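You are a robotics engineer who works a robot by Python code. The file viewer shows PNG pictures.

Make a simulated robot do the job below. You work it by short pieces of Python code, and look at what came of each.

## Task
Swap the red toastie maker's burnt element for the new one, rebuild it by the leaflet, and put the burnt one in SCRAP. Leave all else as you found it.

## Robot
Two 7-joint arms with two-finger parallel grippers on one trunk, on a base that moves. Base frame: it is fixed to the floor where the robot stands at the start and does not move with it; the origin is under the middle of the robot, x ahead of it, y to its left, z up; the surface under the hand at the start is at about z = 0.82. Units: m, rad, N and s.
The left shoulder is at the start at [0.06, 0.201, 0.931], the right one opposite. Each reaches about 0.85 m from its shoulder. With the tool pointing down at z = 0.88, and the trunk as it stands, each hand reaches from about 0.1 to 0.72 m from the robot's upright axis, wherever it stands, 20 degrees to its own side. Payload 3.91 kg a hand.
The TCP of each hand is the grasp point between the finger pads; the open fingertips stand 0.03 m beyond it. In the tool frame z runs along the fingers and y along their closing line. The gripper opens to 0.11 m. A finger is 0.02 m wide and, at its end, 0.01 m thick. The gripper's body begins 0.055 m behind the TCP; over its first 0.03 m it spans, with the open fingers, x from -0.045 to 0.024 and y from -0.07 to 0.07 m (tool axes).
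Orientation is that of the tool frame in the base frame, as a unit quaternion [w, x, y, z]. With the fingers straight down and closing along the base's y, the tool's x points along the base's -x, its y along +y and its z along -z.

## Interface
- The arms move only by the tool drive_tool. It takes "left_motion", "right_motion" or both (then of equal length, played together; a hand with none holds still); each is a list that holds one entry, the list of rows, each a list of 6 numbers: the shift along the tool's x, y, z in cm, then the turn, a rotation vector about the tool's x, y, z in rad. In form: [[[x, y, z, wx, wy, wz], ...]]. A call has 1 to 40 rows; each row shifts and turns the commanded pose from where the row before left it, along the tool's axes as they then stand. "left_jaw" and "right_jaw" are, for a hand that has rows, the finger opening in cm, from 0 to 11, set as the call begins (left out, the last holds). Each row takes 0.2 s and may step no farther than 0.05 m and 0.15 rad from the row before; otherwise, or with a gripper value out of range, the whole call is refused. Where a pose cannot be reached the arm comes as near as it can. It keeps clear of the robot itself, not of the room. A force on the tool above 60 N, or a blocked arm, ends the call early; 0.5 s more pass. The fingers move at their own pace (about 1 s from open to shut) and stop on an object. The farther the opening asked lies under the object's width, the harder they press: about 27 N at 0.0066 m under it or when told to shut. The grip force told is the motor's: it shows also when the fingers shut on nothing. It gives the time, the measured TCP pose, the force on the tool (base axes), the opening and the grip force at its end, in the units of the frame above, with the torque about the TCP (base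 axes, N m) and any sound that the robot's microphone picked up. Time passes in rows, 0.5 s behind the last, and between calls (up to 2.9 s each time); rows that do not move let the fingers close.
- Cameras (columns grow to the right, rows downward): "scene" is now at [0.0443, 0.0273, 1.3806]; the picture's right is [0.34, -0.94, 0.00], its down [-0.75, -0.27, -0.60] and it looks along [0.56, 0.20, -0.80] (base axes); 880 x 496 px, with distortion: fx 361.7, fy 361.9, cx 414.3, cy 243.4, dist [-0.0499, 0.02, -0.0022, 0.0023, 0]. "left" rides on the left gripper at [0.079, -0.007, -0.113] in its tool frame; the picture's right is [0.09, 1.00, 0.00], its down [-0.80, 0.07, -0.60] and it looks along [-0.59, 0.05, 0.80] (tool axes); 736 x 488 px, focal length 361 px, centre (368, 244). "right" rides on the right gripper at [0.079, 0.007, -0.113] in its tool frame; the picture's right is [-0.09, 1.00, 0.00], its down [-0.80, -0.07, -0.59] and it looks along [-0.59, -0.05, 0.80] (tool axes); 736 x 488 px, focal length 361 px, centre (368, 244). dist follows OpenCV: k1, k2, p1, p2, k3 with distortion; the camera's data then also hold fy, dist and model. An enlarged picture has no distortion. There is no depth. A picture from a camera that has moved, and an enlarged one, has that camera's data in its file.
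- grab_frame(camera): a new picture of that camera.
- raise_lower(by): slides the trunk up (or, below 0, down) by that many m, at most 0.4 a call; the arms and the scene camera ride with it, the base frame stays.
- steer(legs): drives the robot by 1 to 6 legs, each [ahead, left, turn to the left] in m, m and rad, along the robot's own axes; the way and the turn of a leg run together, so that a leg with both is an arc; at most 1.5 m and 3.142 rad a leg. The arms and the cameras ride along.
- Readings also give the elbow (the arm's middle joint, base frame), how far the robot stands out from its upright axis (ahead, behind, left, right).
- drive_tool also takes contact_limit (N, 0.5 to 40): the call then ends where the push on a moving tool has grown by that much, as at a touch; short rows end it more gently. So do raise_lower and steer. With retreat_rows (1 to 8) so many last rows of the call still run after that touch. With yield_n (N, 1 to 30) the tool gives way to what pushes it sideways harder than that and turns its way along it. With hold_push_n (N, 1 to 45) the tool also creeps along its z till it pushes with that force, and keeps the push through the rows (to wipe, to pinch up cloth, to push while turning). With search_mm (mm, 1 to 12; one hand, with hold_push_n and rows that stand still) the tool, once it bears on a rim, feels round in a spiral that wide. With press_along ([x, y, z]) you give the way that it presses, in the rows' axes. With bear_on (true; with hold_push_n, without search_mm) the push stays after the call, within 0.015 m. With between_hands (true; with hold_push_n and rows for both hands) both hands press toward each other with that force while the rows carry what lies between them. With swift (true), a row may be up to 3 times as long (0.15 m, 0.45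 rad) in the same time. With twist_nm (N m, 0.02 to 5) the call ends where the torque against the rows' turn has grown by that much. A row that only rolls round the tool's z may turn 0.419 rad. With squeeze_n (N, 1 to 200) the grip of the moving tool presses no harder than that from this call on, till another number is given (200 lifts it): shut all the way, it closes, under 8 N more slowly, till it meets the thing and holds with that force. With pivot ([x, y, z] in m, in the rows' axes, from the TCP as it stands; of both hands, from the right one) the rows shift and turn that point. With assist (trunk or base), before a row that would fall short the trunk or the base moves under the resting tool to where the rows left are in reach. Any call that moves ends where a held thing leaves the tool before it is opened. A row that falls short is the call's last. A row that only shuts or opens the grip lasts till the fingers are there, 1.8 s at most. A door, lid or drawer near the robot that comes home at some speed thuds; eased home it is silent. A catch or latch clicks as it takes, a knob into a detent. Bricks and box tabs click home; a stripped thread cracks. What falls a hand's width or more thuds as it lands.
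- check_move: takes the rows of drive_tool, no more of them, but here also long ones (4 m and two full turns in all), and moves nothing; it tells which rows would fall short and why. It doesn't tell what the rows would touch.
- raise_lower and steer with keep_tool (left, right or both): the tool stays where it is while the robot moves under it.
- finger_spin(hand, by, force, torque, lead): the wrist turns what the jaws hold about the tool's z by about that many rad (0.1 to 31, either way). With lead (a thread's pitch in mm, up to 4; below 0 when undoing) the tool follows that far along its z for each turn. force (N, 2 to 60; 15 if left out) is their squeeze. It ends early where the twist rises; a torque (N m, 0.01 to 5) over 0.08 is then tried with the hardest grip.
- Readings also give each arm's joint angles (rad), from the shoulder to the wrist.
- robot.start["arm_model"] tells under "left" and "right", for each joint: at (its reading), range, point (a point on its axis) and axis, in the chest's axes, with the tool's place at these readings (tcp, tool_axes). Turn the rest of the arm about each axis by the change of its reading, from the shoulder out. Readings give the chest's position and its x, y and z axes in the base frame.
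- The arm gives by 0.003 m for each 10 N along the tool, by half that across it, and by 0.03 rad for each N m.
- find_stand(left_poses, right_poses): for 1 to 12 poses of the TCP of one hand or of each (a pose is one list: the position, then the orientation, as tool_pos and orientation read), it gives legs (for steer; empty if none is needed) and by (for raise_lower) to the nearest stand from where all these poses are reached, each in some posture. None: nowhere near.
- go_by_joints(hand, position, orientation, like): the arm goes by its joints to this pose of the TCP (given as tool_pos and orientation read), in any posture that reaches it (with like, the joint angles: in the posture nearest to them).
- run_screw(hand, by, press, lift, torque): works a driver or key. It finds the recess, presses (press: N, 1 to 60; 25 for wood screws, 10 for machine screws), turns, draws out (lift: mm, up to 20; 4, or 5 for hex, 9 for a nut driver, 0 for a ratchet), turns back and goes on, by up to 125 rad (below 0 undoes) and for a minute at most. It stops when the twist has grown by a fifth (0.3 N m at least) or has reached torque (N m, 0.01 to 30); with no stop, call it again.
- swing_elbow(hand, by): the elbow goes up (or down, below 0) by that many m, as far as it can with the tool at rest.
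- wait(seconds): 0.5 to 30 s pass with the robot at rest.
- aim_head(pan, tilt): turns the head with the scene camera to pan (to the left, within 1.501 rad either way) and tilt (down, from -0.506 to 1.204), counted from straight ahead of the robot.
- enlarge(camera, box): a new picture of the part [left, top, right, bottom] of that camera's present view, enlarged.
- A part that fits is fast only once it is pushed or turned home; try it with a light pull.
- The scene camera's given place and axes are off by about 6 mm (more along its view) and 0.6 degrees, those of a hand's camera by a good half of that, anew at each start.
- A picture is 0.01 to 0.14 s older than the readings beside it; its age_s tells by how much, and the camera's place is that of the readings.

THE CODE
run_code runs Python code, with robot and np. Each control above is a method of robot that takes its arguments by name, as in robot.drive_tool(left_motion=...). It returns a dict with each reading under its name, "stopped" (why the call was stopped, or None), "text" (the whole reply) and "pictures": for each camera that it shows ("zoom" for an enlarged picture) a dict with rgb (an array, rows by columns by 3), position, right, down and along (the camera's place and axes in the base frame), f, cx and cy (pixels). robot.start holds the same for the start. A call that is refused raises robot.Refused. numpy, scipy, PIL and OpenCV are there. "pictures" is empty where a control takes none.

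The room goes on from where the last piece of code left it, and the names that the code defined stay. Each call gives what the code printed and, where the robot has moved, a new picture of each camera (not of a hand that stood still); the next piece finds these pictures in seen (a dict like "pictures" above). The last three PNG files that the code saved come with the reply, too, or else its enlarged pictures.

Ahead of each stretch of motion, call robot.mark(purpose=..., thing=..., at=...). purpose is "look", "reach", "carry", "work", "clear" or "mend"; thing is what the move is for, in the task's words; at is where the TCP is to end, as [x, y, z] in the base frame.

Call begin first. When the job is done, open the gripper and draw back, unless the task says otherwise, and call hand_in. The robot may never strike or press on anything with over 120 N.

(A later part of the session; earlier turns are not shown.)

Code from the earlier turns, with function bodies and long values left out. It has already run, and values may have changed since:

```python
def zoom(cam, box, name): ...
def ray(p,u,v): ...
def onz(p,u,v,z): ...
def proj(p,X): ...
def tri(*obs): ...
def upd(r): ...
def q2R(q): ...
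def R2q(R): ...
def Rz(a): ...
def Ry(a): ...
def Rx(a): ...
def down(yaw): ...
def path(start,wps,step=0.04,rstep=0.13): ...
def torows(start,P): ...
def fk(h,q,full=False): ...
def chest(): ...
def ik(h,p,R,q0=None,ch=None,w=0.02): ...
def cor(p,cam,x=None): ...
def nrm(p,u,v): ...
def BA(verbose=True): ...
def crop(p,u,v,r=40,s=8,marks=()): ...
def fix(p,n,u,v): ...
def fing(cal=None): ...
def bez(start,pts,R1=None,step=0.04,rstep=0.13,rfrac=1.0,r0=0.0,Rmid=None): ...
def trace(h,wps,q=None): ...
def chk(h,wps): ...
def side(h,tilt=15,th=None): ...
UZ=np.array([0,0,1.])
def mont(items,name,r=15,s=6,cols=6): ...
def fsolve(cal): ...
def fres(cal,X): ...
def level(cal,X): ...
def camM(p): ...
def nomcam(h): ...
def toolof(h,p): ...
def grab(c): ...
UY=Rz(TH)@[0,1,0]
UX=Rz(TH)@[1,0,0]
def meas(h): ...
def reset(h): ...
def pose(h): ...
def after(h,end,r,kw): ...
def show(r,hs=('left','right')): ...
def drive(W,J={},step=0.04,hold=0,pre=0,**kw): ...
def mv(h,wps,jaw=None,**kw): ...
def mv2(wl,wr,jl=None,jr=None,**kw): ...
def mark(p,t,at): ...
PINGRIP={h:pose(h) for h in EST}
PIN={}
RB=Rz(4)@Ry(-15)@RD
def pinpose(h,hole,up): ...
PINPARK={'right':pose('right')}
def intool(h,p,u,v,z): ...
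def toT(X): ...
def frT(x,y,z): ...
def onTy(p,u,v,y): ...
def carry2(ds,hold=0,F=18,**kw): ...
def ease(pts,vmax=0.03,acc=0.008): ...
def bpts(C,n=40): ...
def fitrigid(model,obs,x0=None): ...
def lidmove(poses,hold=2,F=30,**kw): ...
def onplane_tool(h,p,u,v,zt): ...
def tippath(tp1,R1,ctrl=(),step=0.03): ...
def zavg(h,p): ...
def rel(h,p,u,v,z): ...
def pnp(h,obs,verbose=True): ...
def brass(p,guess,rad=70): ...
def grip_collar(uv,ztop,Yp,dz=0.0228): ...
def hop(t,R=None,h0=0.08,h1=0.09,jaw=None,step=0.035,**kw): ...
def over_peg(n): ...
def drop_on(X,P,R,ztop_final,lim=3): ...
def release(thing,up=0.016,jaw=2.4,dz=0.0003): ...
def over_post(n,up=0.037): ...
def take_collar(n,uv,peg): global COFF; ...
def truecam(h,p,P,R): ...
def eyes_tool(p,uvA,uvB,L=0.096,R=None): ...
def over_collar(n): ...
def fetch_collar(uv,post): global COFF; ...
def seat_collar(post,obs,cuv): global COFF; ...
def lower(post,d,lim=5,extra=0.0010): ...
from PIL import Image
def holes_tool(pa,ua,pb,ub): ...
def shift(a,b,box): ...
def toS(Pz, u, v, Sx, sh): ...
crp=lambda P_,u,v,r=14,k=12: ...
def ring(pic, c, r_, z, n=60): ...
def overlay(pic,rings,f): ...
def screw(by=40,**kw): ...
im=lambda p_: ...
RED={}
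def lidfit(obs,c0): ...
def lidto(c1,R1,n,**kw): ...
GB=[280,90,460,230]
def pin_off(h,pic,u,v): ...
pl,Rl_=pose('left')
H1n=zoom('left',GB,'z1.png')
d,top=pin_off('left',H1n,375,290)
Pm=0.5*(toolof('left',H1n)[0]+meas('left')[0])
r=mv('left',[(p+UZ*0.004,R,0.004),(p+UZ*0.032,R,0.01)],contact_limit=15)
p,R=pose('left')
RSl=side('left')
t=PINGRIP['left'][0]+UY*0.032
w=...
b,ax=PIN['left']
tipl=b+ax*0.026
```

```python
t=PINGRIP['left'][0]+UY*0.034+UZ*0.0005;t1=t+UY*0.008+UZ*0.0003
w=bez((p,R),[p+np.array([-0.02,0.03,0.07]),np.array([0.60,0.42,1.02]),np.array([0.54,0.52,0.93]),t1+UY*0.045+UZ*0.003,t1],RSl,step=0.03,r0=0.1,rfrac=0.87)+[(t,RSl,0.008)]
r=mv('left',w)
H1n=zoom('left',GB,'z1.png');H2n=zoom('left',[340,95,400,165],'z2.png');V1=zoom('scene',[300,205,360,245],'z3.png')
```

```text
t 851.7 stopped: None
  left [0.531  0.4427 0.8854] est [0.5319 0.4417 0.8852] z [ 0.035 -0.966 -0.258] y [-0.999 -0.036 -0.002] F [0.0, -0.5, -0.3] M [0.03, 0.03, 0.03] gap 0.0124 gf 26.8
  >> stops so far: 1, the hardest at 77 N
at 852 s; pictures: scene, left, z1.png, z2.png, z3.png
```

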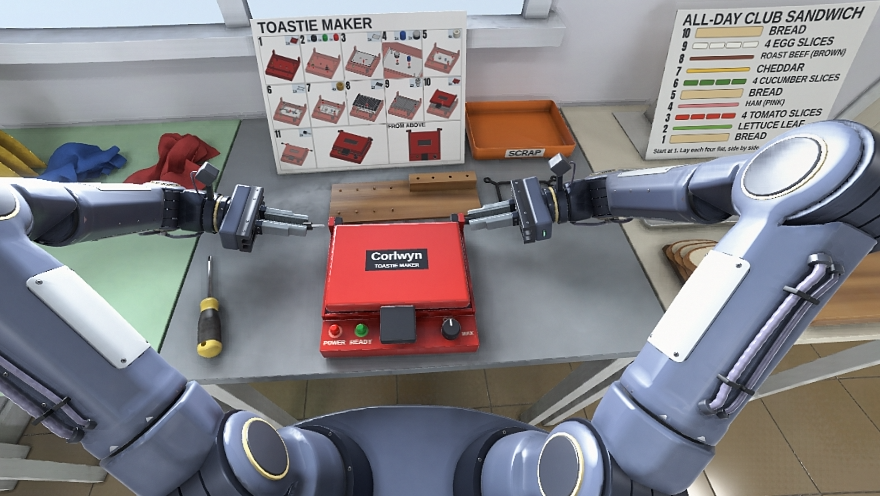

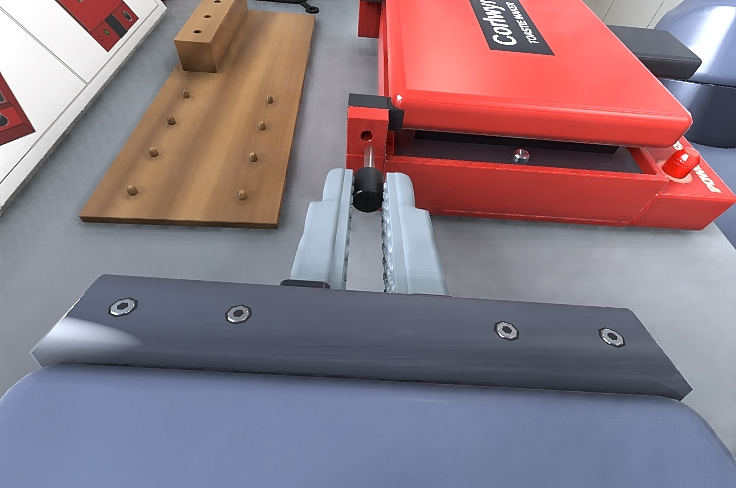

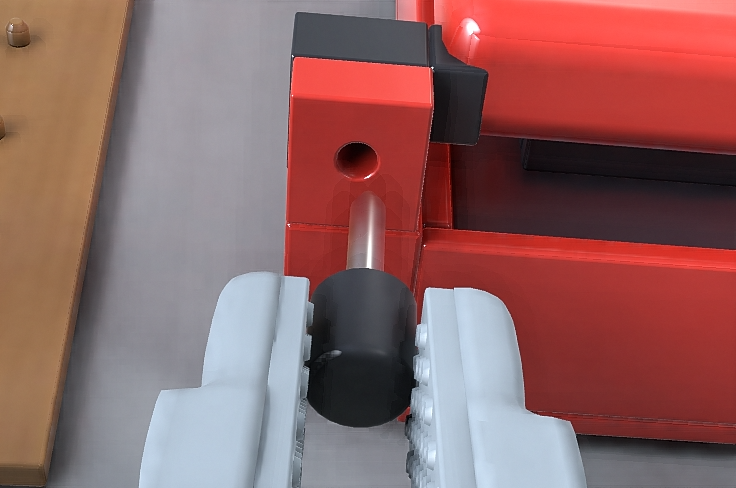

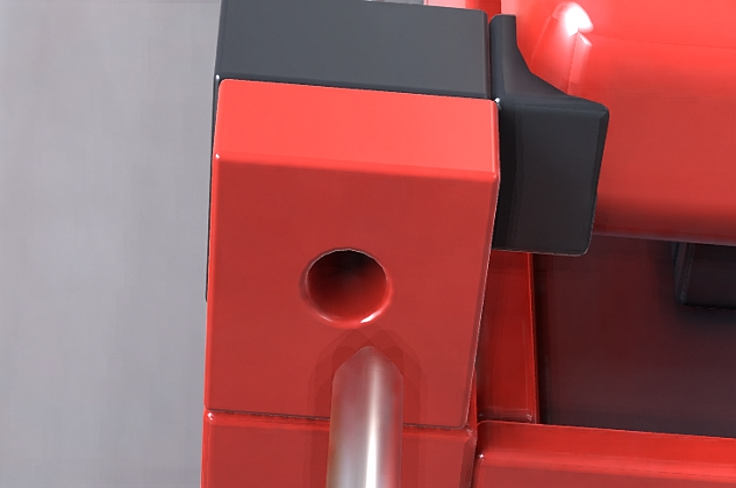

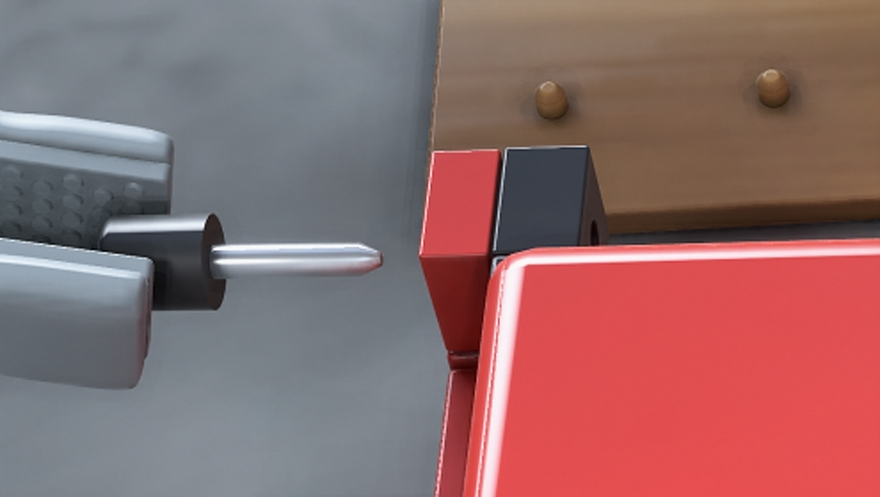

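```python
cs=cor(V1,'scene');ch=cor(H2n,'left')
ob=tri((cs,432,151),(ch,214,156));of=tri((cs,419,255),(ch,499,177));ib=tri((cs,499,150),(ch,220,79))
tp=tri((cs,381,259),(ch,368,353));print(ob,of,ib,tp)
off=np.mean([ob[0]-RED['Lob'],of[0]-RED['Lof'],ib[0]-RED['Lib']],0);print(off)
print('hole px',proj(ch,RED['Lh']+off),'seen (347,288)')
T_=toT(tp[0]-off);print('tip T',T_)
p,R=pose('left');Pm=0.5*(toolof('left',H1n)[0]+meas('left')[0]);print(p,Pm)
```

```text
(array([0.5452, 0.3758, 0.8888]), [0.0, 0.0]) (array([0.5256, 0.3748, 0.889 ]), [0.0001, 0.0001]) (array([0.5457, 0.3662, 0.8887]), [0.0002, 0.0002]) (array([0.5332, 0.3831, 0.8791]), [0.0002, 0.0002])
[ 0.0002  0.0005 -0.0002]
hole px [345.0296 291.4043] seen (347,288)
tip T [-0.0019  0.1277  0.8793]
[0.5319 0.4417 0.8852] [0.5312 0.4428 0.8856]
at 852 s; pictures: none, as the robot has not moved
```

```python
q=p+UX*0.0014+UZ*0.0001
mark('work','hinge pin',q-UY*0.031)
r=mv('left',[(q-UY*0.004,RSl,0.002),(None,None),(q-UY*0.0335,RSl,0.003)],contact_limit=9)
print('advance',(q-meas('left')[0])@UY)
H1n=zoom('left',GB,'z1.png');V1=zoom('scene',[300,205,360,245],'z2.png');V2=zoom('scene',[440,200,500,240],'z3.png')
```

```text
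t 854.9 stopped: None
  left [0.5343 0.4107 0.8861] est [0.5346 0.4083 0.8853] z [ 0.031 -0.965 -0.262] y [-0.999 -0.033  0.001] F [-3.0, 3.2, -2.6] M [0.15, 0.03, -0.09] gap 0.0124 gf 26.9
  >> stops so far: 1, the hardest at 77 N
advance 0.031145320235981842
at 855 s; pictures: scene, left, z1.png, z2.png, z3.png
```

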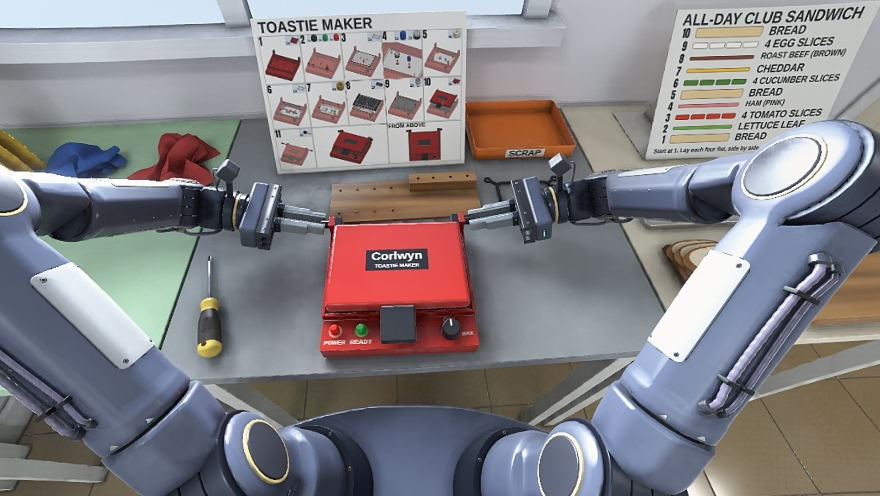

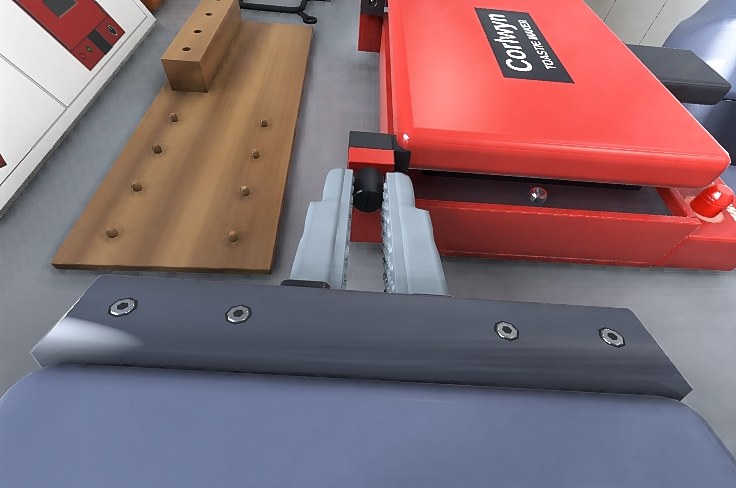

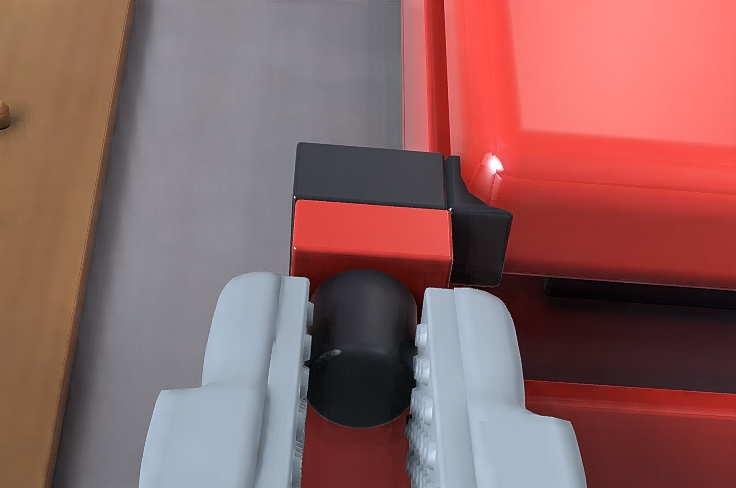

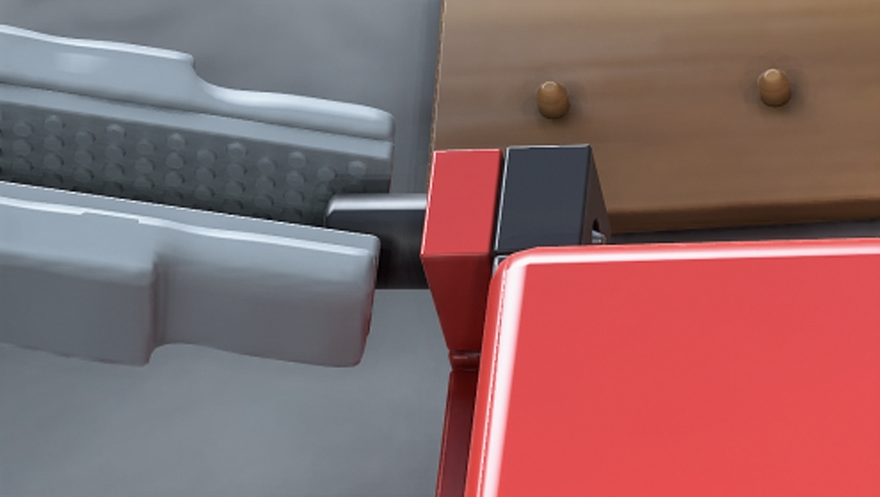

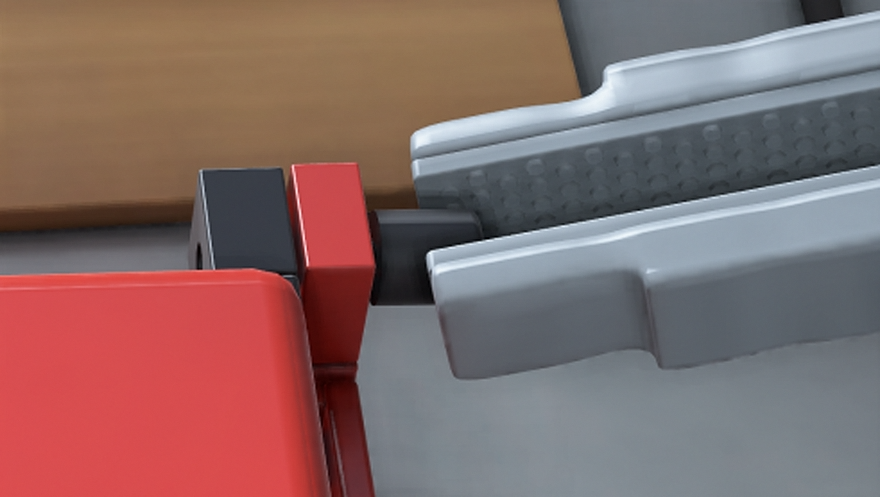

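```python
p,R=pose('right');mark('work','hinge pins',p+UY*0.003)
r=mv('right',[(p+UY*0.004,R,0.002)],contact_limit=4)
m0={h:meas(h)[0] for h in('left','right')}
z=[[0.]*6]*6
r=upd(robot.drive_tool(left_motion=[z],right_motion=[z],hold_push_n=20,between_hands=True));reset('left');reset('right');show(r)
print([l for l in r['text'].split('\n') if 'sound' in l or 'click' in l],{h:round(float((meas(h)[0]-m0[h])@UY),4) for h in m0})
V1=zoom('scene',[300,205,360,245],'z2.png');V2=zoom('scene',[440,200,500,240],'z3.png')
```

```text
t 855.6 stopped: None
  right [0.5478 0.098  0.8857] est [0.5474 0.0992 0.8851] z [-0.036  0.964 -0.263] y [ 0.999  0.037 -0.001] F [-0.2, -2.9, -1.2] M [-0.11, 0.01, 0.06] gap 0.0122 gf 27.0
  >> stops so far: 1, the hardest at 77 N
t 857.1 stopped: None
  left [0.5344 0.4051 0.887 ] est [0.5344 0.4051 0.887 ] z [ 0.038 -0.963 -0.267] y [-0.999 -0.039  0.002] F [-5.2, 16.5, -1.9] M [0.2, 0.04, -0.11] gap 0.0124 gf 27.0
  right [0.5474 0.1029 0.8862] est [0.5474 0.1029 0.8862] z [-0.035  0.963 -0.268] y [ 0.999  0.036 -0.002] F [-2.8, -17.4, 0.5] M [-0.09, -0.01, 0.16] gap 0.0126 gf 27.2
  >> left_mean force: [-4.49, 13.79, -1.2]
  >> right_mean force: [-1.81, -14.13, 0.26]
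  >> stops so far: 1, the hardest at 77 N
[] {'left': -0.0055, 'right': 0.005}
at 857 s; pictures: scene, right, left, z2.png, z3.png
```

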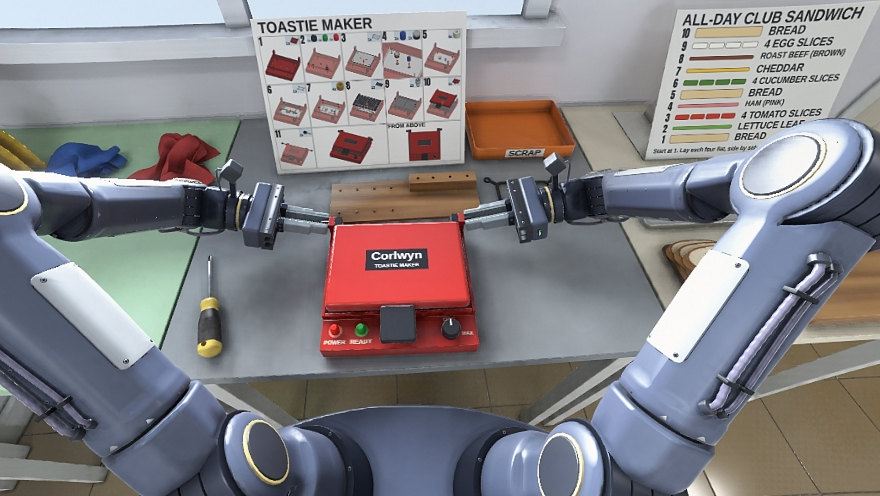

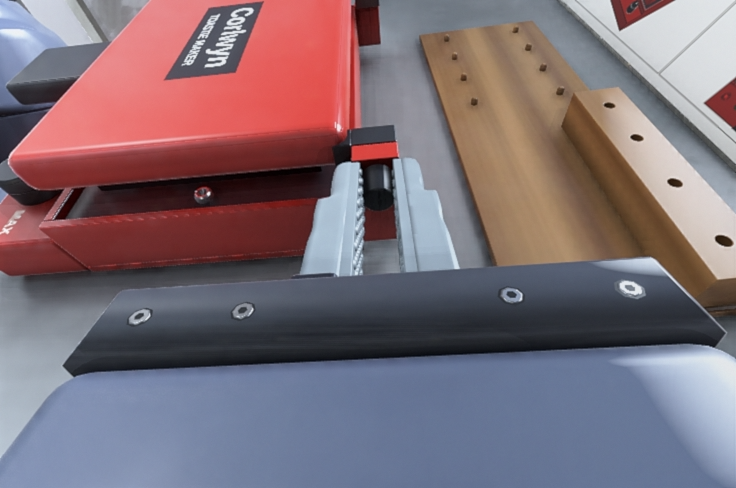

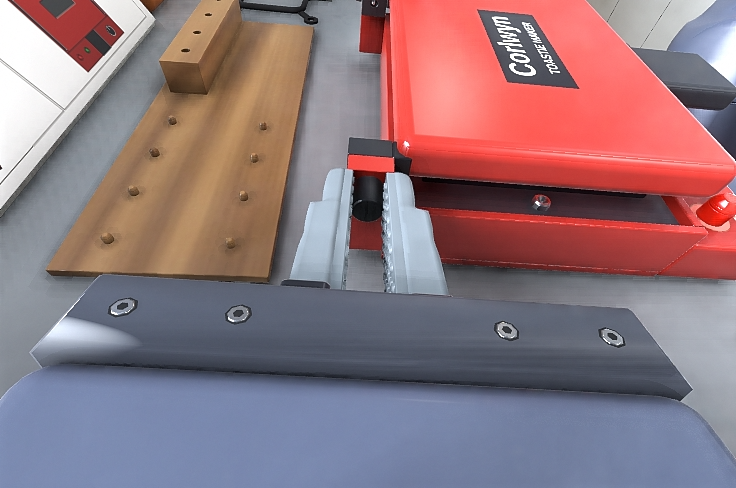

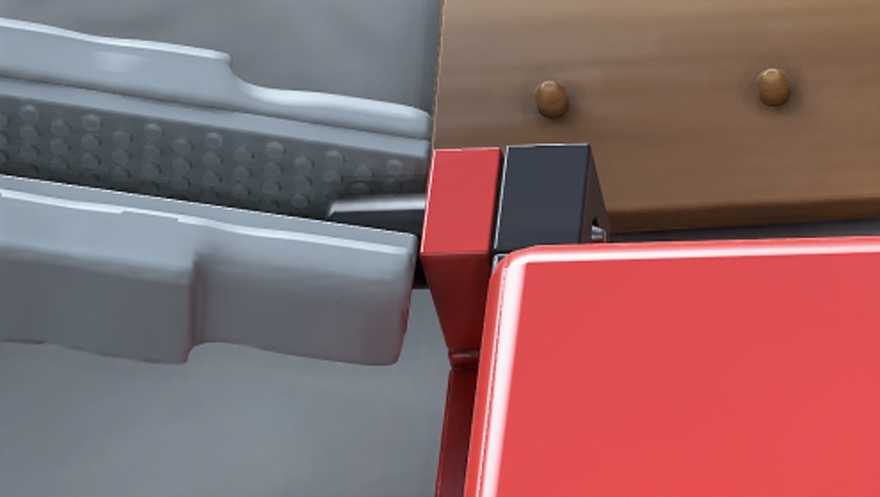

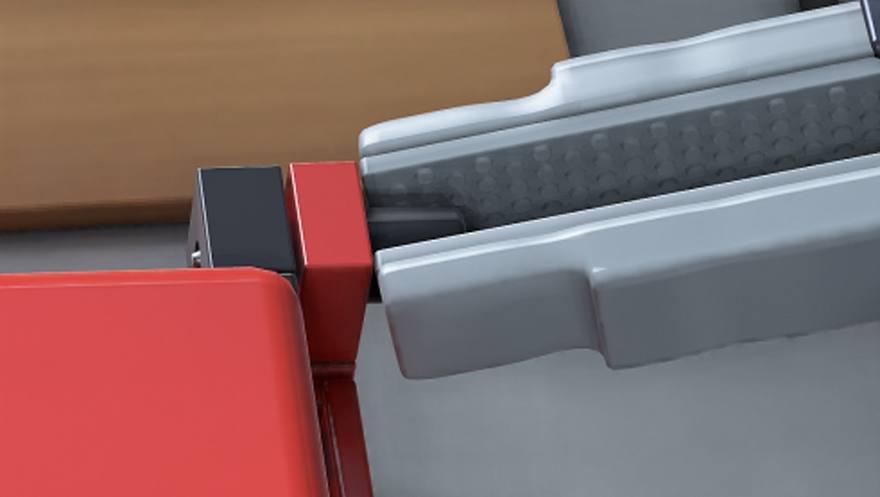

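```python
pl,Rl_=pose('left');pr,Rr_=pose('right');m0={h:meas(h)[0] for h in('left','right')}
r=mv2([(pl+UY*0.0055,Rl_,0.002)],[(pr-UY*0.0055,Rr_,0.002)],hold=2)
print({h:round(float((meas(h)[0]-m0[h])@UY),4) for h in m0})
V1=zoom('scene',[300,205,360,245],'z2.png');V2=zoom('scene',[440,200,500,240],'z3.png')
```

```text
t 858.2 stopped: None
  left [0.5348 0.4057 0.8863] est [0.5342 0.4106 0.887 ] z [ 0.035 -0.964 -0.264] y [-0.999 -0.036  0.001] F [-3.4, 6.0, -2.3] M [0.19, 0.05, -0.07] gap 0.0124 gf 26.8
  right [0.5478 0.1031 0.8854] est [0.5476 0.0975 0.8862] z [-0.039  0.965 -0.261] y [ 0.999  0.04  -0.001] F [-2.9, -5.3, 1.0] M [0.02, 0.05, 0.12] gap 0.0126 gf 27.5
  >> left_mean force: [-3.66, 6.1, -3.29]
  >> right_mean force: [-2.77, -5.61, 1.31]
  >> stops so far: 1, the hardest at 77 N
{'left': 0.0005, 'right': 0.0001}
at 858 s; pictures: scene, z2.png, z3.png
```

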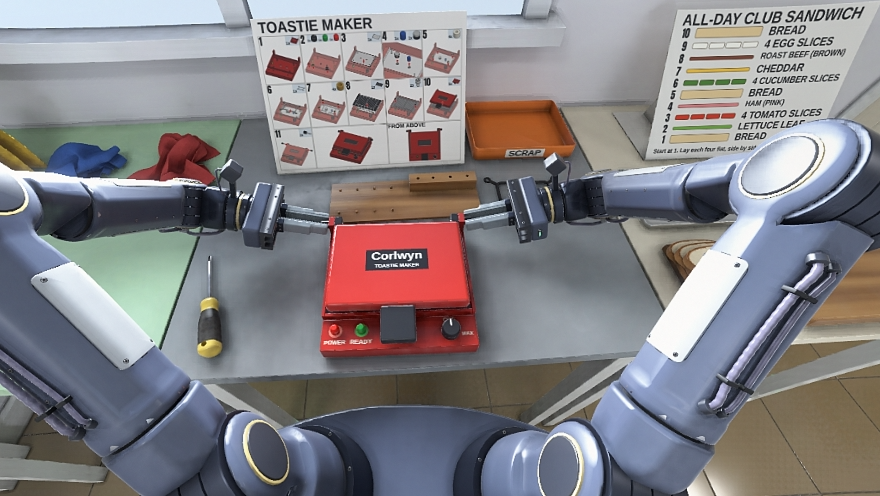

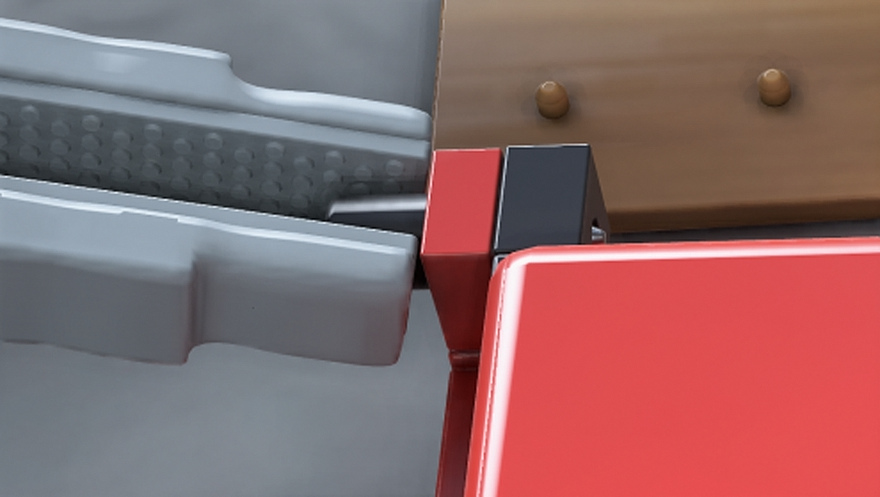

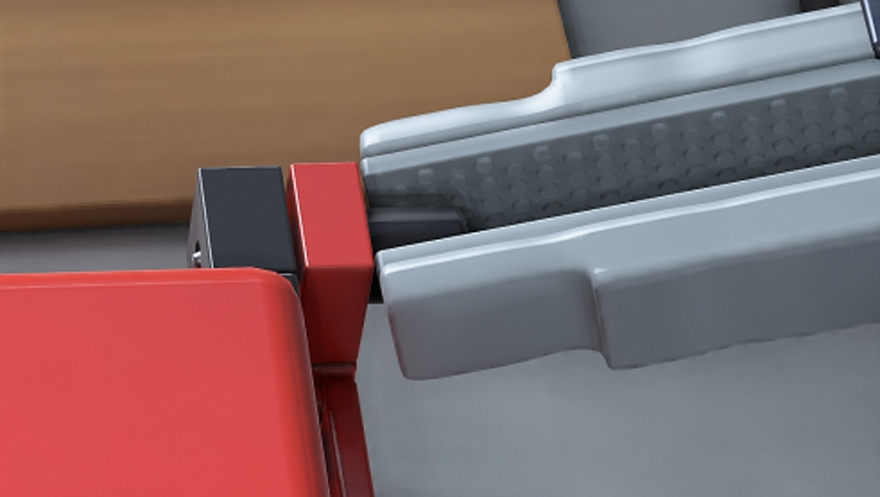

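```python
pl,Rl_=pose('left');pr,Rr_=pose('right')
r=mv2([(pl+UY*0.0042-UX*0.0008-UZ*0.0006,Rl_,0.0012)],[(pr-UY*0.0040-UX*0.0006+UZ*0.0002,Rr_,0.0012)],hold=3)
print({h:round(float((meas(h)[0]-m0[h])@UY),4) for h in m0})
V1=zoom('scene',[300,205,360,245],'z2.png');V2=zoom('scene',[440,200,500,240],'z3.png')
```

```text
!! far from plan [ 0.0017 -0.0067  0.0003]
  !! far from plan [ 0.0003  0.0076 -0.0007]
t 860.3 stopped: None
  left [0.5349 0.4081 0.8866] est [0.5349 0.4081 0.8866] z [ 0.037 -0.965 -0.259] y [-0.999 -0.038  0.001] F [-0.8, 0.6, -0.9] M [0.03, -0.03, -0.01] gap 0.0124 gf 26.4
  right [0.5474 0.101  0.8858] est [0.5474 0.101  0.8858] z [-0.036  0.965 -0.261] y [0.999 0.037 0.   ] F [0.8, -0.4, -0.5] M [-0.02, 0.02, 0.01] gap 0.0126 gf 27.0
  >> left_mean force: [-0.02, -0.33, -1.11]
  >> right_mean force: [-0.7, 0.24, -0.11]
  >> stops so far: 1, the hardest at 77 N
{'left': 0.0029, 'right': -0.0019}
at 860 s; pictures: scene, z2.png, z3.png
```

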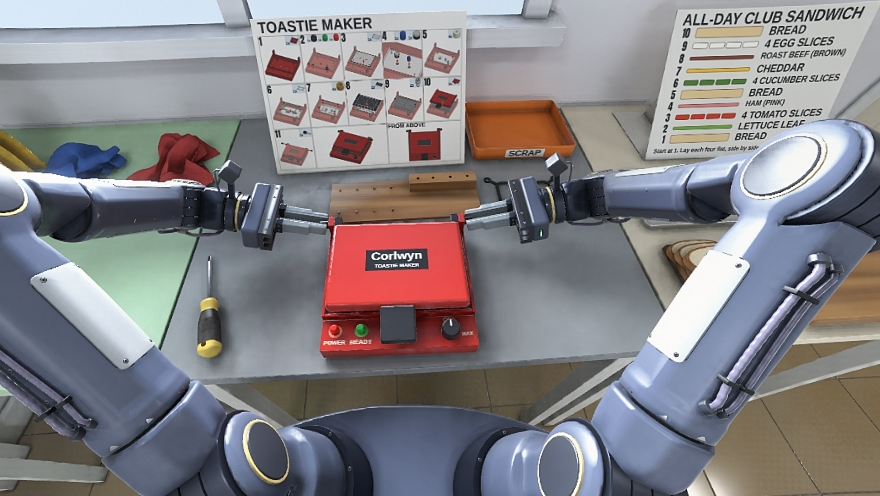

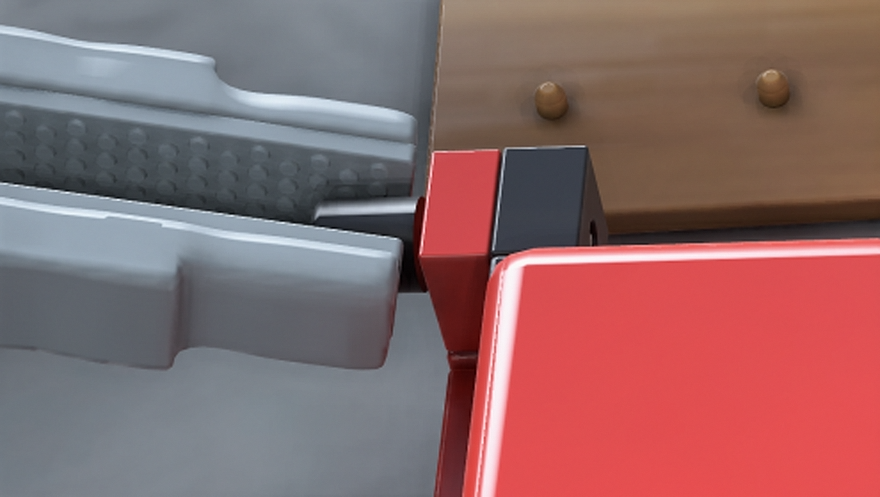

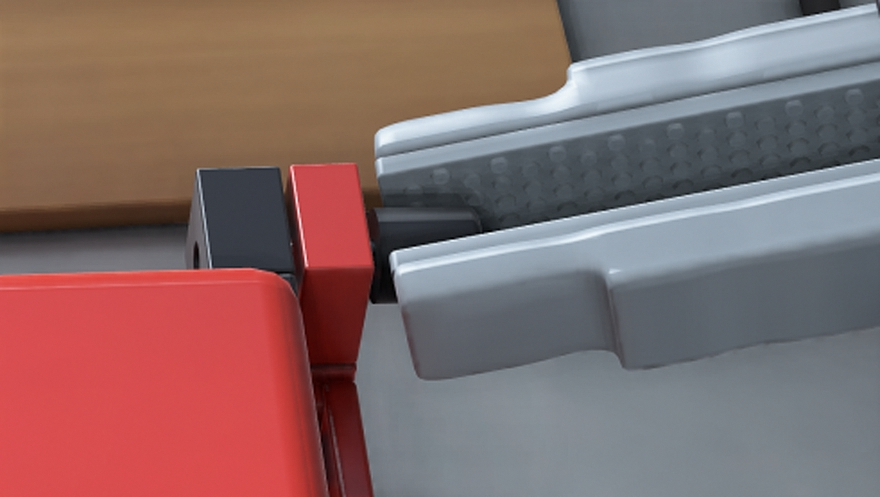

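```python
pl,Rl_=pose('left');pr,Rr_=pose('right');mark('work','hinge pins',pl-UY*0.003)
r=mv2([(pl+UY*0.015,Rl_,0.005),(pl+UY*0.001,Rl_,0.005),(pl-UY*0.0048,Rl_,0.002)],[(pr-UY*0.0155,Rr_,0.0052),(pr-UY*0.0015,Rr_,0.005),(pr+UY*0.0042,Rr_,0.002)],hold=1,contact_limit=12)
print({h:round(float((meas(h)[0]-m0[h])@UY),4) for h in m0})
V1=zoom('scene',[300,205,360,245],'z2.png');V2=zoom('scene',[440,200,500,240],'z3.png')
```

```text
t 862.6 stopped: None
  left [0.5339 0.4056 0.8859] est [0.535  0.4033 0.8866] z [ 0.04  -0.965 -0.259] y [-0.999 -0.041 -0.001] F [-1.1, 8.1, 1.4] M [0.01, 0.01, 0.05] gap 0.0124 gf 27.4
  right [0.5478 0.1031 0.8859] est [0.5473 0.1052 0.8858] z [-0.034  0.964 -0.264] y [0.999 0.035 0.   ] F [0.0, -5.4, -0.1] M [-0.08, 0.01, 0.03] gap 0.0126 gf 27.2
  >> stops so far: 1, the hardest at 77 N
{'left': 0.0004, 'right': 0.0001}
at 863 s; pictures: scene, z2.png, z3.png
```

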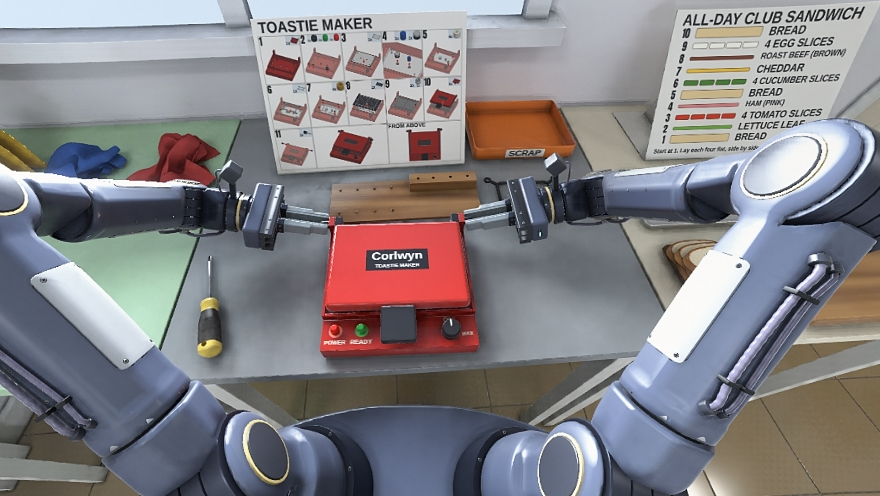

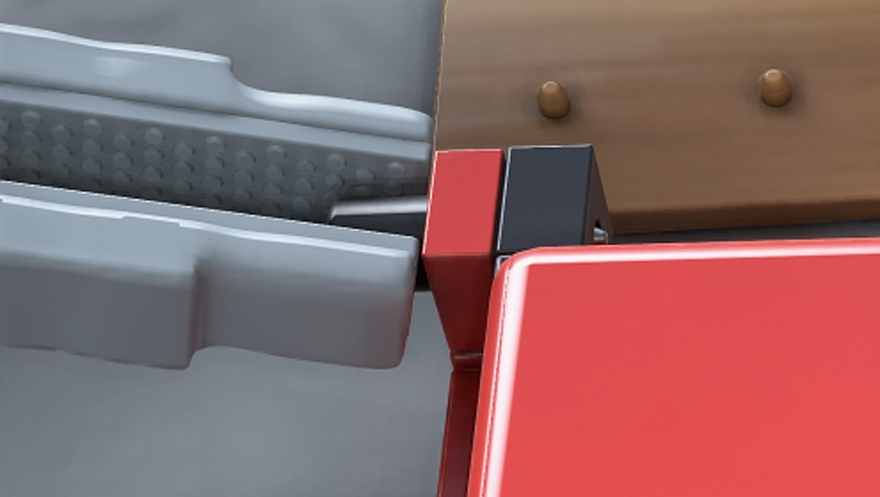

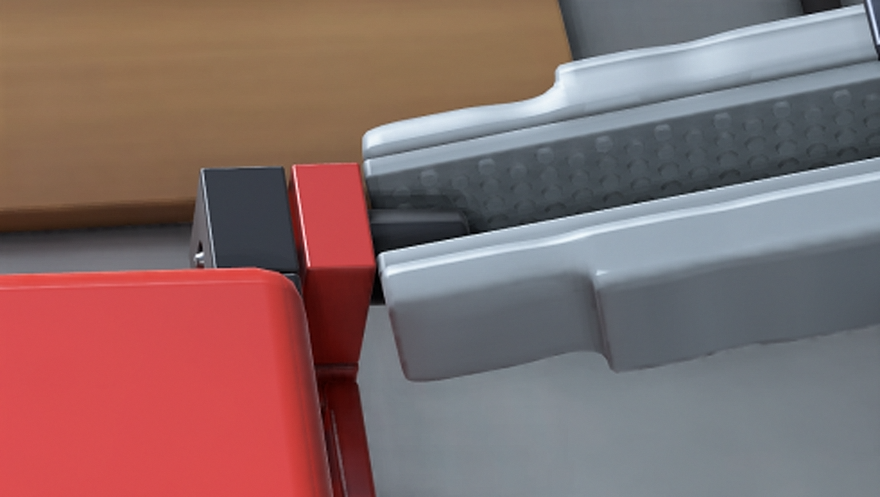

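```python
pl,Rl_=pose('left');pr,Rr_=pose('right');print(toT(meas('left')[0]),toT(meas('right')[0]))
r=mv2([(None,None)]*3+[(pl+UY*0.0205,Rl_,0.007)],[(None,None)]*3+[(pr-UY*0.020,Rr_,0.007)],jl=2.0,jr=2.0)
V1=zoom('scene',[300,205,360,245],'z2.png');V2=zoom('scene',[440,200,500,240],'z3.png')
print(toT(meas('left')[0]),toT(meas('right')[0]))
```

```text
[-0.0001  0.1505  0.8859] [ 0.0019 -0.1523  0.8859]
t 864.7 stopped: None
  left [0.5335 0.4237 0.8841] est [0.5339 0.4238 0.8854] z [ 0.041 -0.965 -0.259] y [-0.999 -0.042  0.   ] F [0.2, -0.4, 0.7] M [0.01, -0.02, -0.01] gap 0.0205 gf 0.0
  right [0.5484 0.0868 0.8864] est [0.5482 0.086  0.8861] z [-0.035  0.964 -0.265] y [ 0.999  0.036 -0.001] F [0.6, 0.5, 0.2] M [0.04, 0.01, -0.02] gap 0.0204 gf 0.1
  >> stops so far: 1, the hardest at 77 N
[0.0002 0.1687 0.8841] [ 0.0019 -0.1685  0.8864]
at 865 s; pictures: scene, right, left, z2.png, z3.png
```

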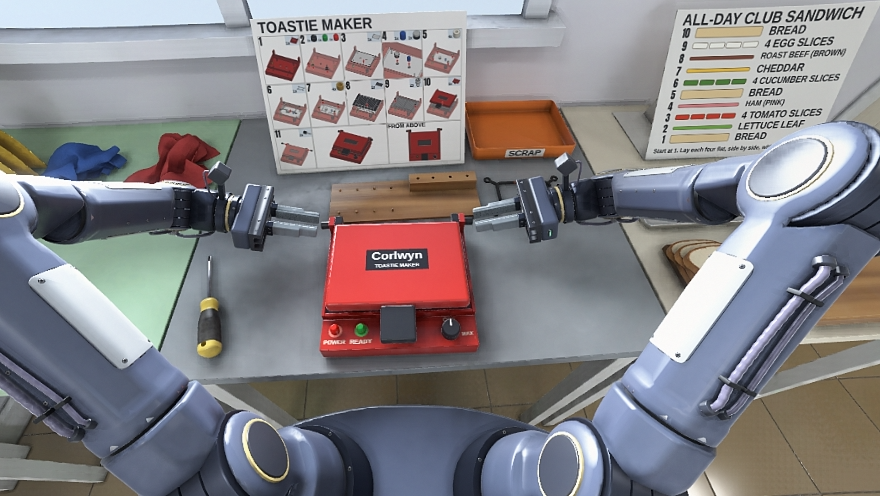

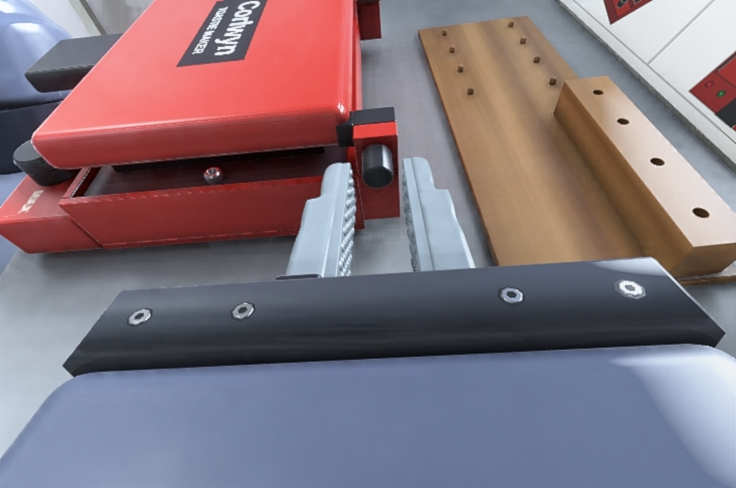

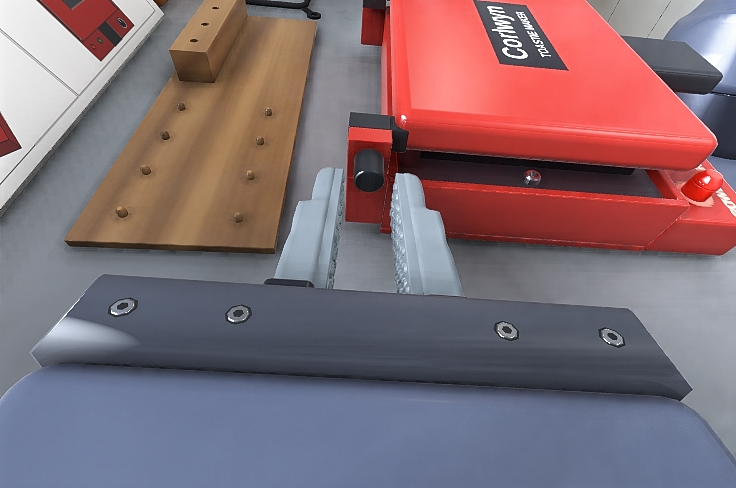

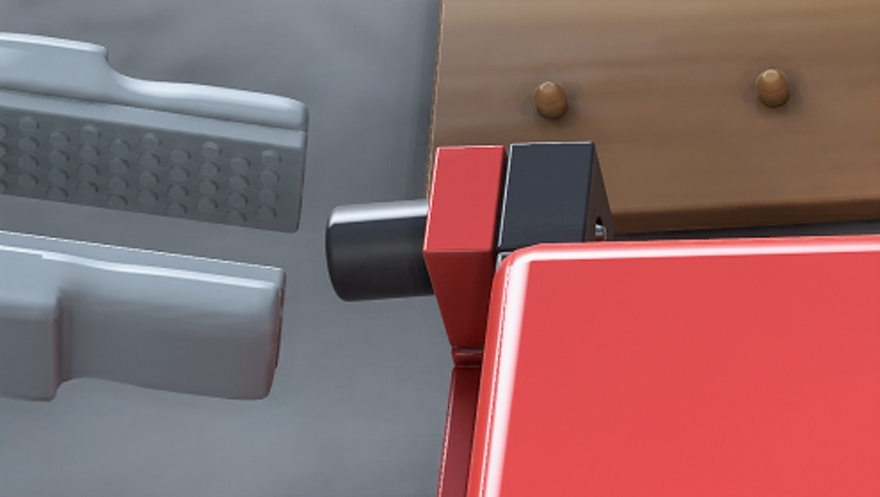

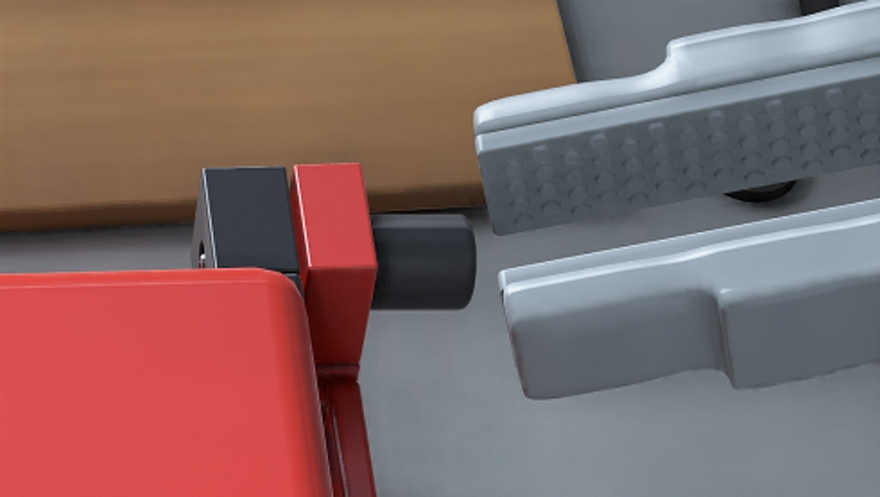

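```python
pl,Rl_=pose('left');pr,Rr_=pose('right');mark('work','hinge pins',pl-UY*0.004)
r=mv2([(None,None)]*2+[(pl-UY*0.0035,Rl_,0.002)],[(None,None)]*2+[(pr+UY*0.0025,Rr_,0.0013)],jl=0,jr=0)
z=[[0.]*6]*7
r=upd(robot.drive_tool(left_motion=[z],right_motion=[z],hold_push_n=30,between_hands=True));reset('left');reset('right');show(r)
print(toT(meas('left')[0]),toT(meas('right')[0]))
V1=zoom('scene',[300,205,360,245],'z2.png');V2=zoom('scene',[440,200,500,240],'z3.png')
```

```text
t 866.3 stopped: None
  left [0.5323 0.419  0.8857] est [0.5335 0.4198 0.8855] z [ 0.04  -0.965 -0.259] y [-0.999 -0.042  0.001] F [-0.2, 0.7, 0.7] M [0.0, -0.04, -0.03] gap 0.0 gf 21.9
  right [0.5492 0.0874 0.886 ] est [0.5485 0.0882 0.8861] z [-0.036  0.964 -0.265] y [ 0.999  0.037 -0.003] F [-0.1, 0.2, -0.4] M [-0.02, 0.02, 0.0] gap 0.0002 gf 20.9
  >> stops so far: 1, the hardest at 77 N
t 867.8 stopped: None
  left [0.5334 0.4168 0.8863] est [0.5334 0.4168 0.8863] z [ 0.049 -0.963 -0.265] y [-0.999 -0.051 -0.   ] F [-3.3, 30.0, 4.3] M [0.02, 0.01, -0.07] gap 0.0 gf 21.2
  right [0.5496 0.0902 0.8867] est [0.5496 0.0902 0.8867] z [-0.028  0.962 -0.27 ] y [ 1.     0.029 -0.002] F [-1.7, -29.4, 4.3] M [0.01, 0.05, 0.08] gap 0.0002 gf 21.4
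  >> left_mean force: [-2.53, 23.63, 3.95]
  >> right_mean force: [-1.36, -22.51, 3.69]
  >> stops so far: 1, the hardest at 77 N
[-0.0002  0.1617  0.8863] [ 0.0032 -0.1652  0.8867]
at 868 s; pictures: scene, right, left, z2.png, z3.png
```

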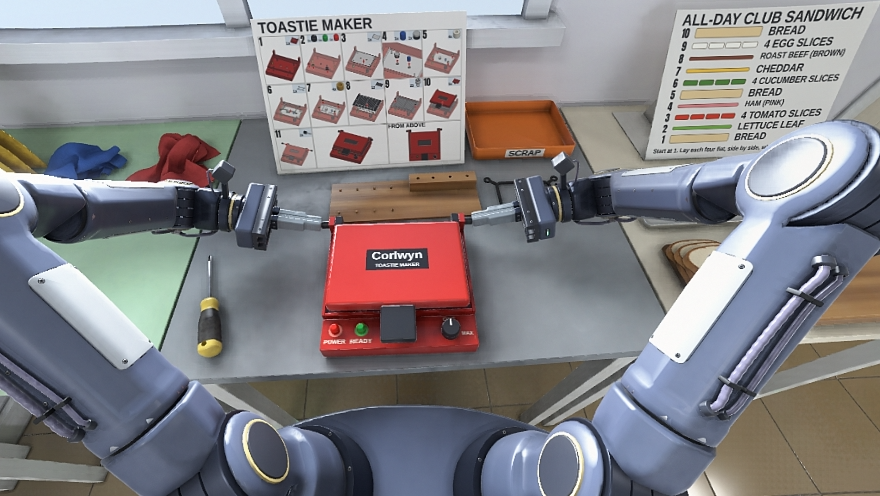

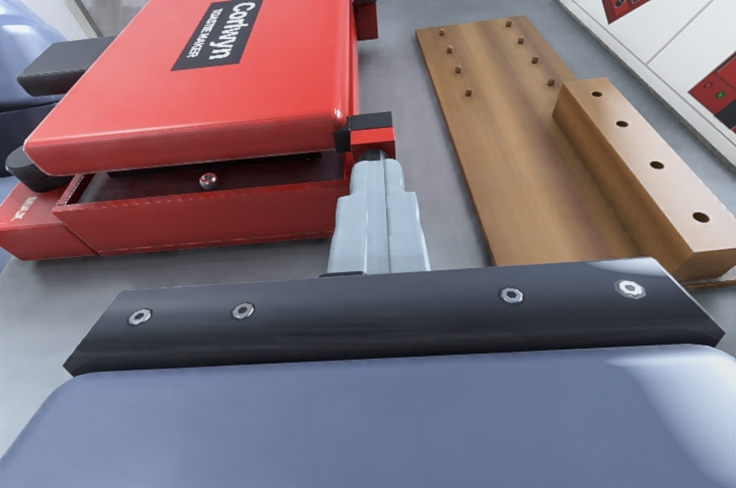

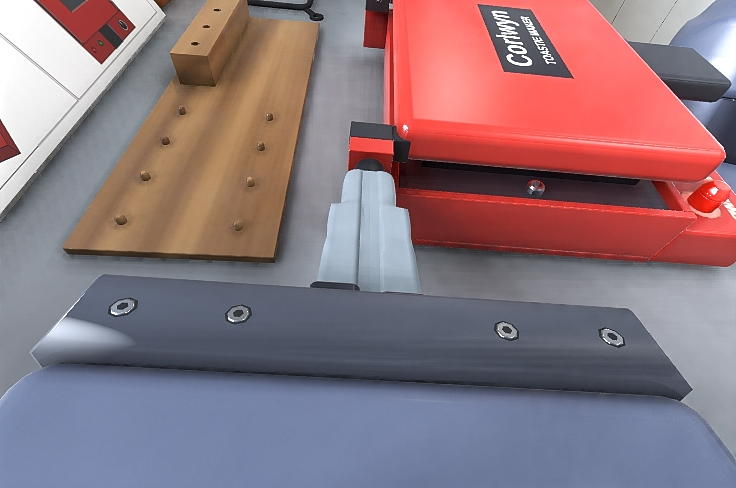

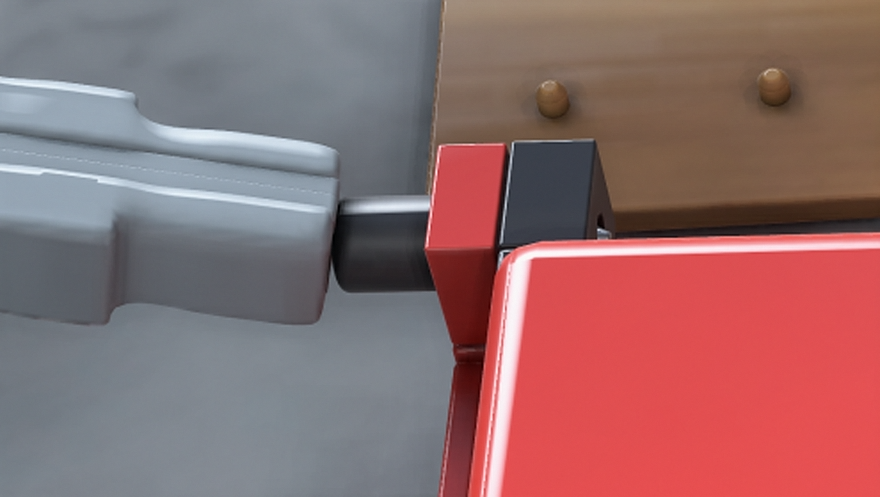

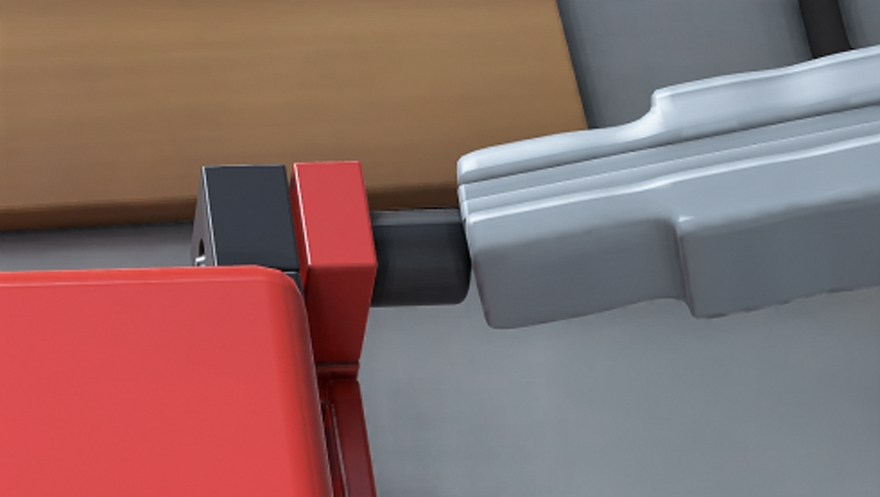

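```python
pl,Rl_=pose('left');pr,Rr_=pose('right');mark('clear','hinge pins',pl+UY*0.03+UZ*0.015)
r=mv2([(pl+UY*0.018,Rl_,0.006),(pl+UY*0.045+UZ*0.015,Rl_,0.016)],[(pr-UY*0.018,Rr_,0.006),(pr-UY*0.045+UZ*0.015,Rr_,0.016)])
V1=zoom('scene',[300,205,360,245],'a.png');V2=zoom('scene',[440,200,500,240],'b.png')
Image.fromarray(np.hstack([V1['rgb'],V2['rgb']])).save('z1.png')
V3=zoom('scene',[455,90,600,230],'z2.png')
```

```text
!! far from plan [ 0.002  -0.0135 -0.0003]
  !! far from plan [-0.0015  0.0128 -0.0013]
t 869.2 stopped: None
  left [0.5337 0.4482 0.901 ] est [0.5337 0.4482 0.901 ] z [ 0.04  -0.965 -0.259] y [-0.999 -0.043  0.002] F [0.7, -0.4, -0.2] M [-0.01, 0.03, 0.02] gap 0.0 gf 20.8
  right [0.5498 0.0581 0.9004] est [0.5498 0.0581 0.9004] z [-0.035  0.964 -0.265] y [ 0.999  0.036 -0.003] F [0.6, 0.2, 0.0] M [-0.02, 0.0, -0.03] gap 0.0002 gf 21.5
  >> stops so far: 1, the hardest at 77 N
at 869 s; pictures: scene, right, left, b.png, z1.png, z2.png
```

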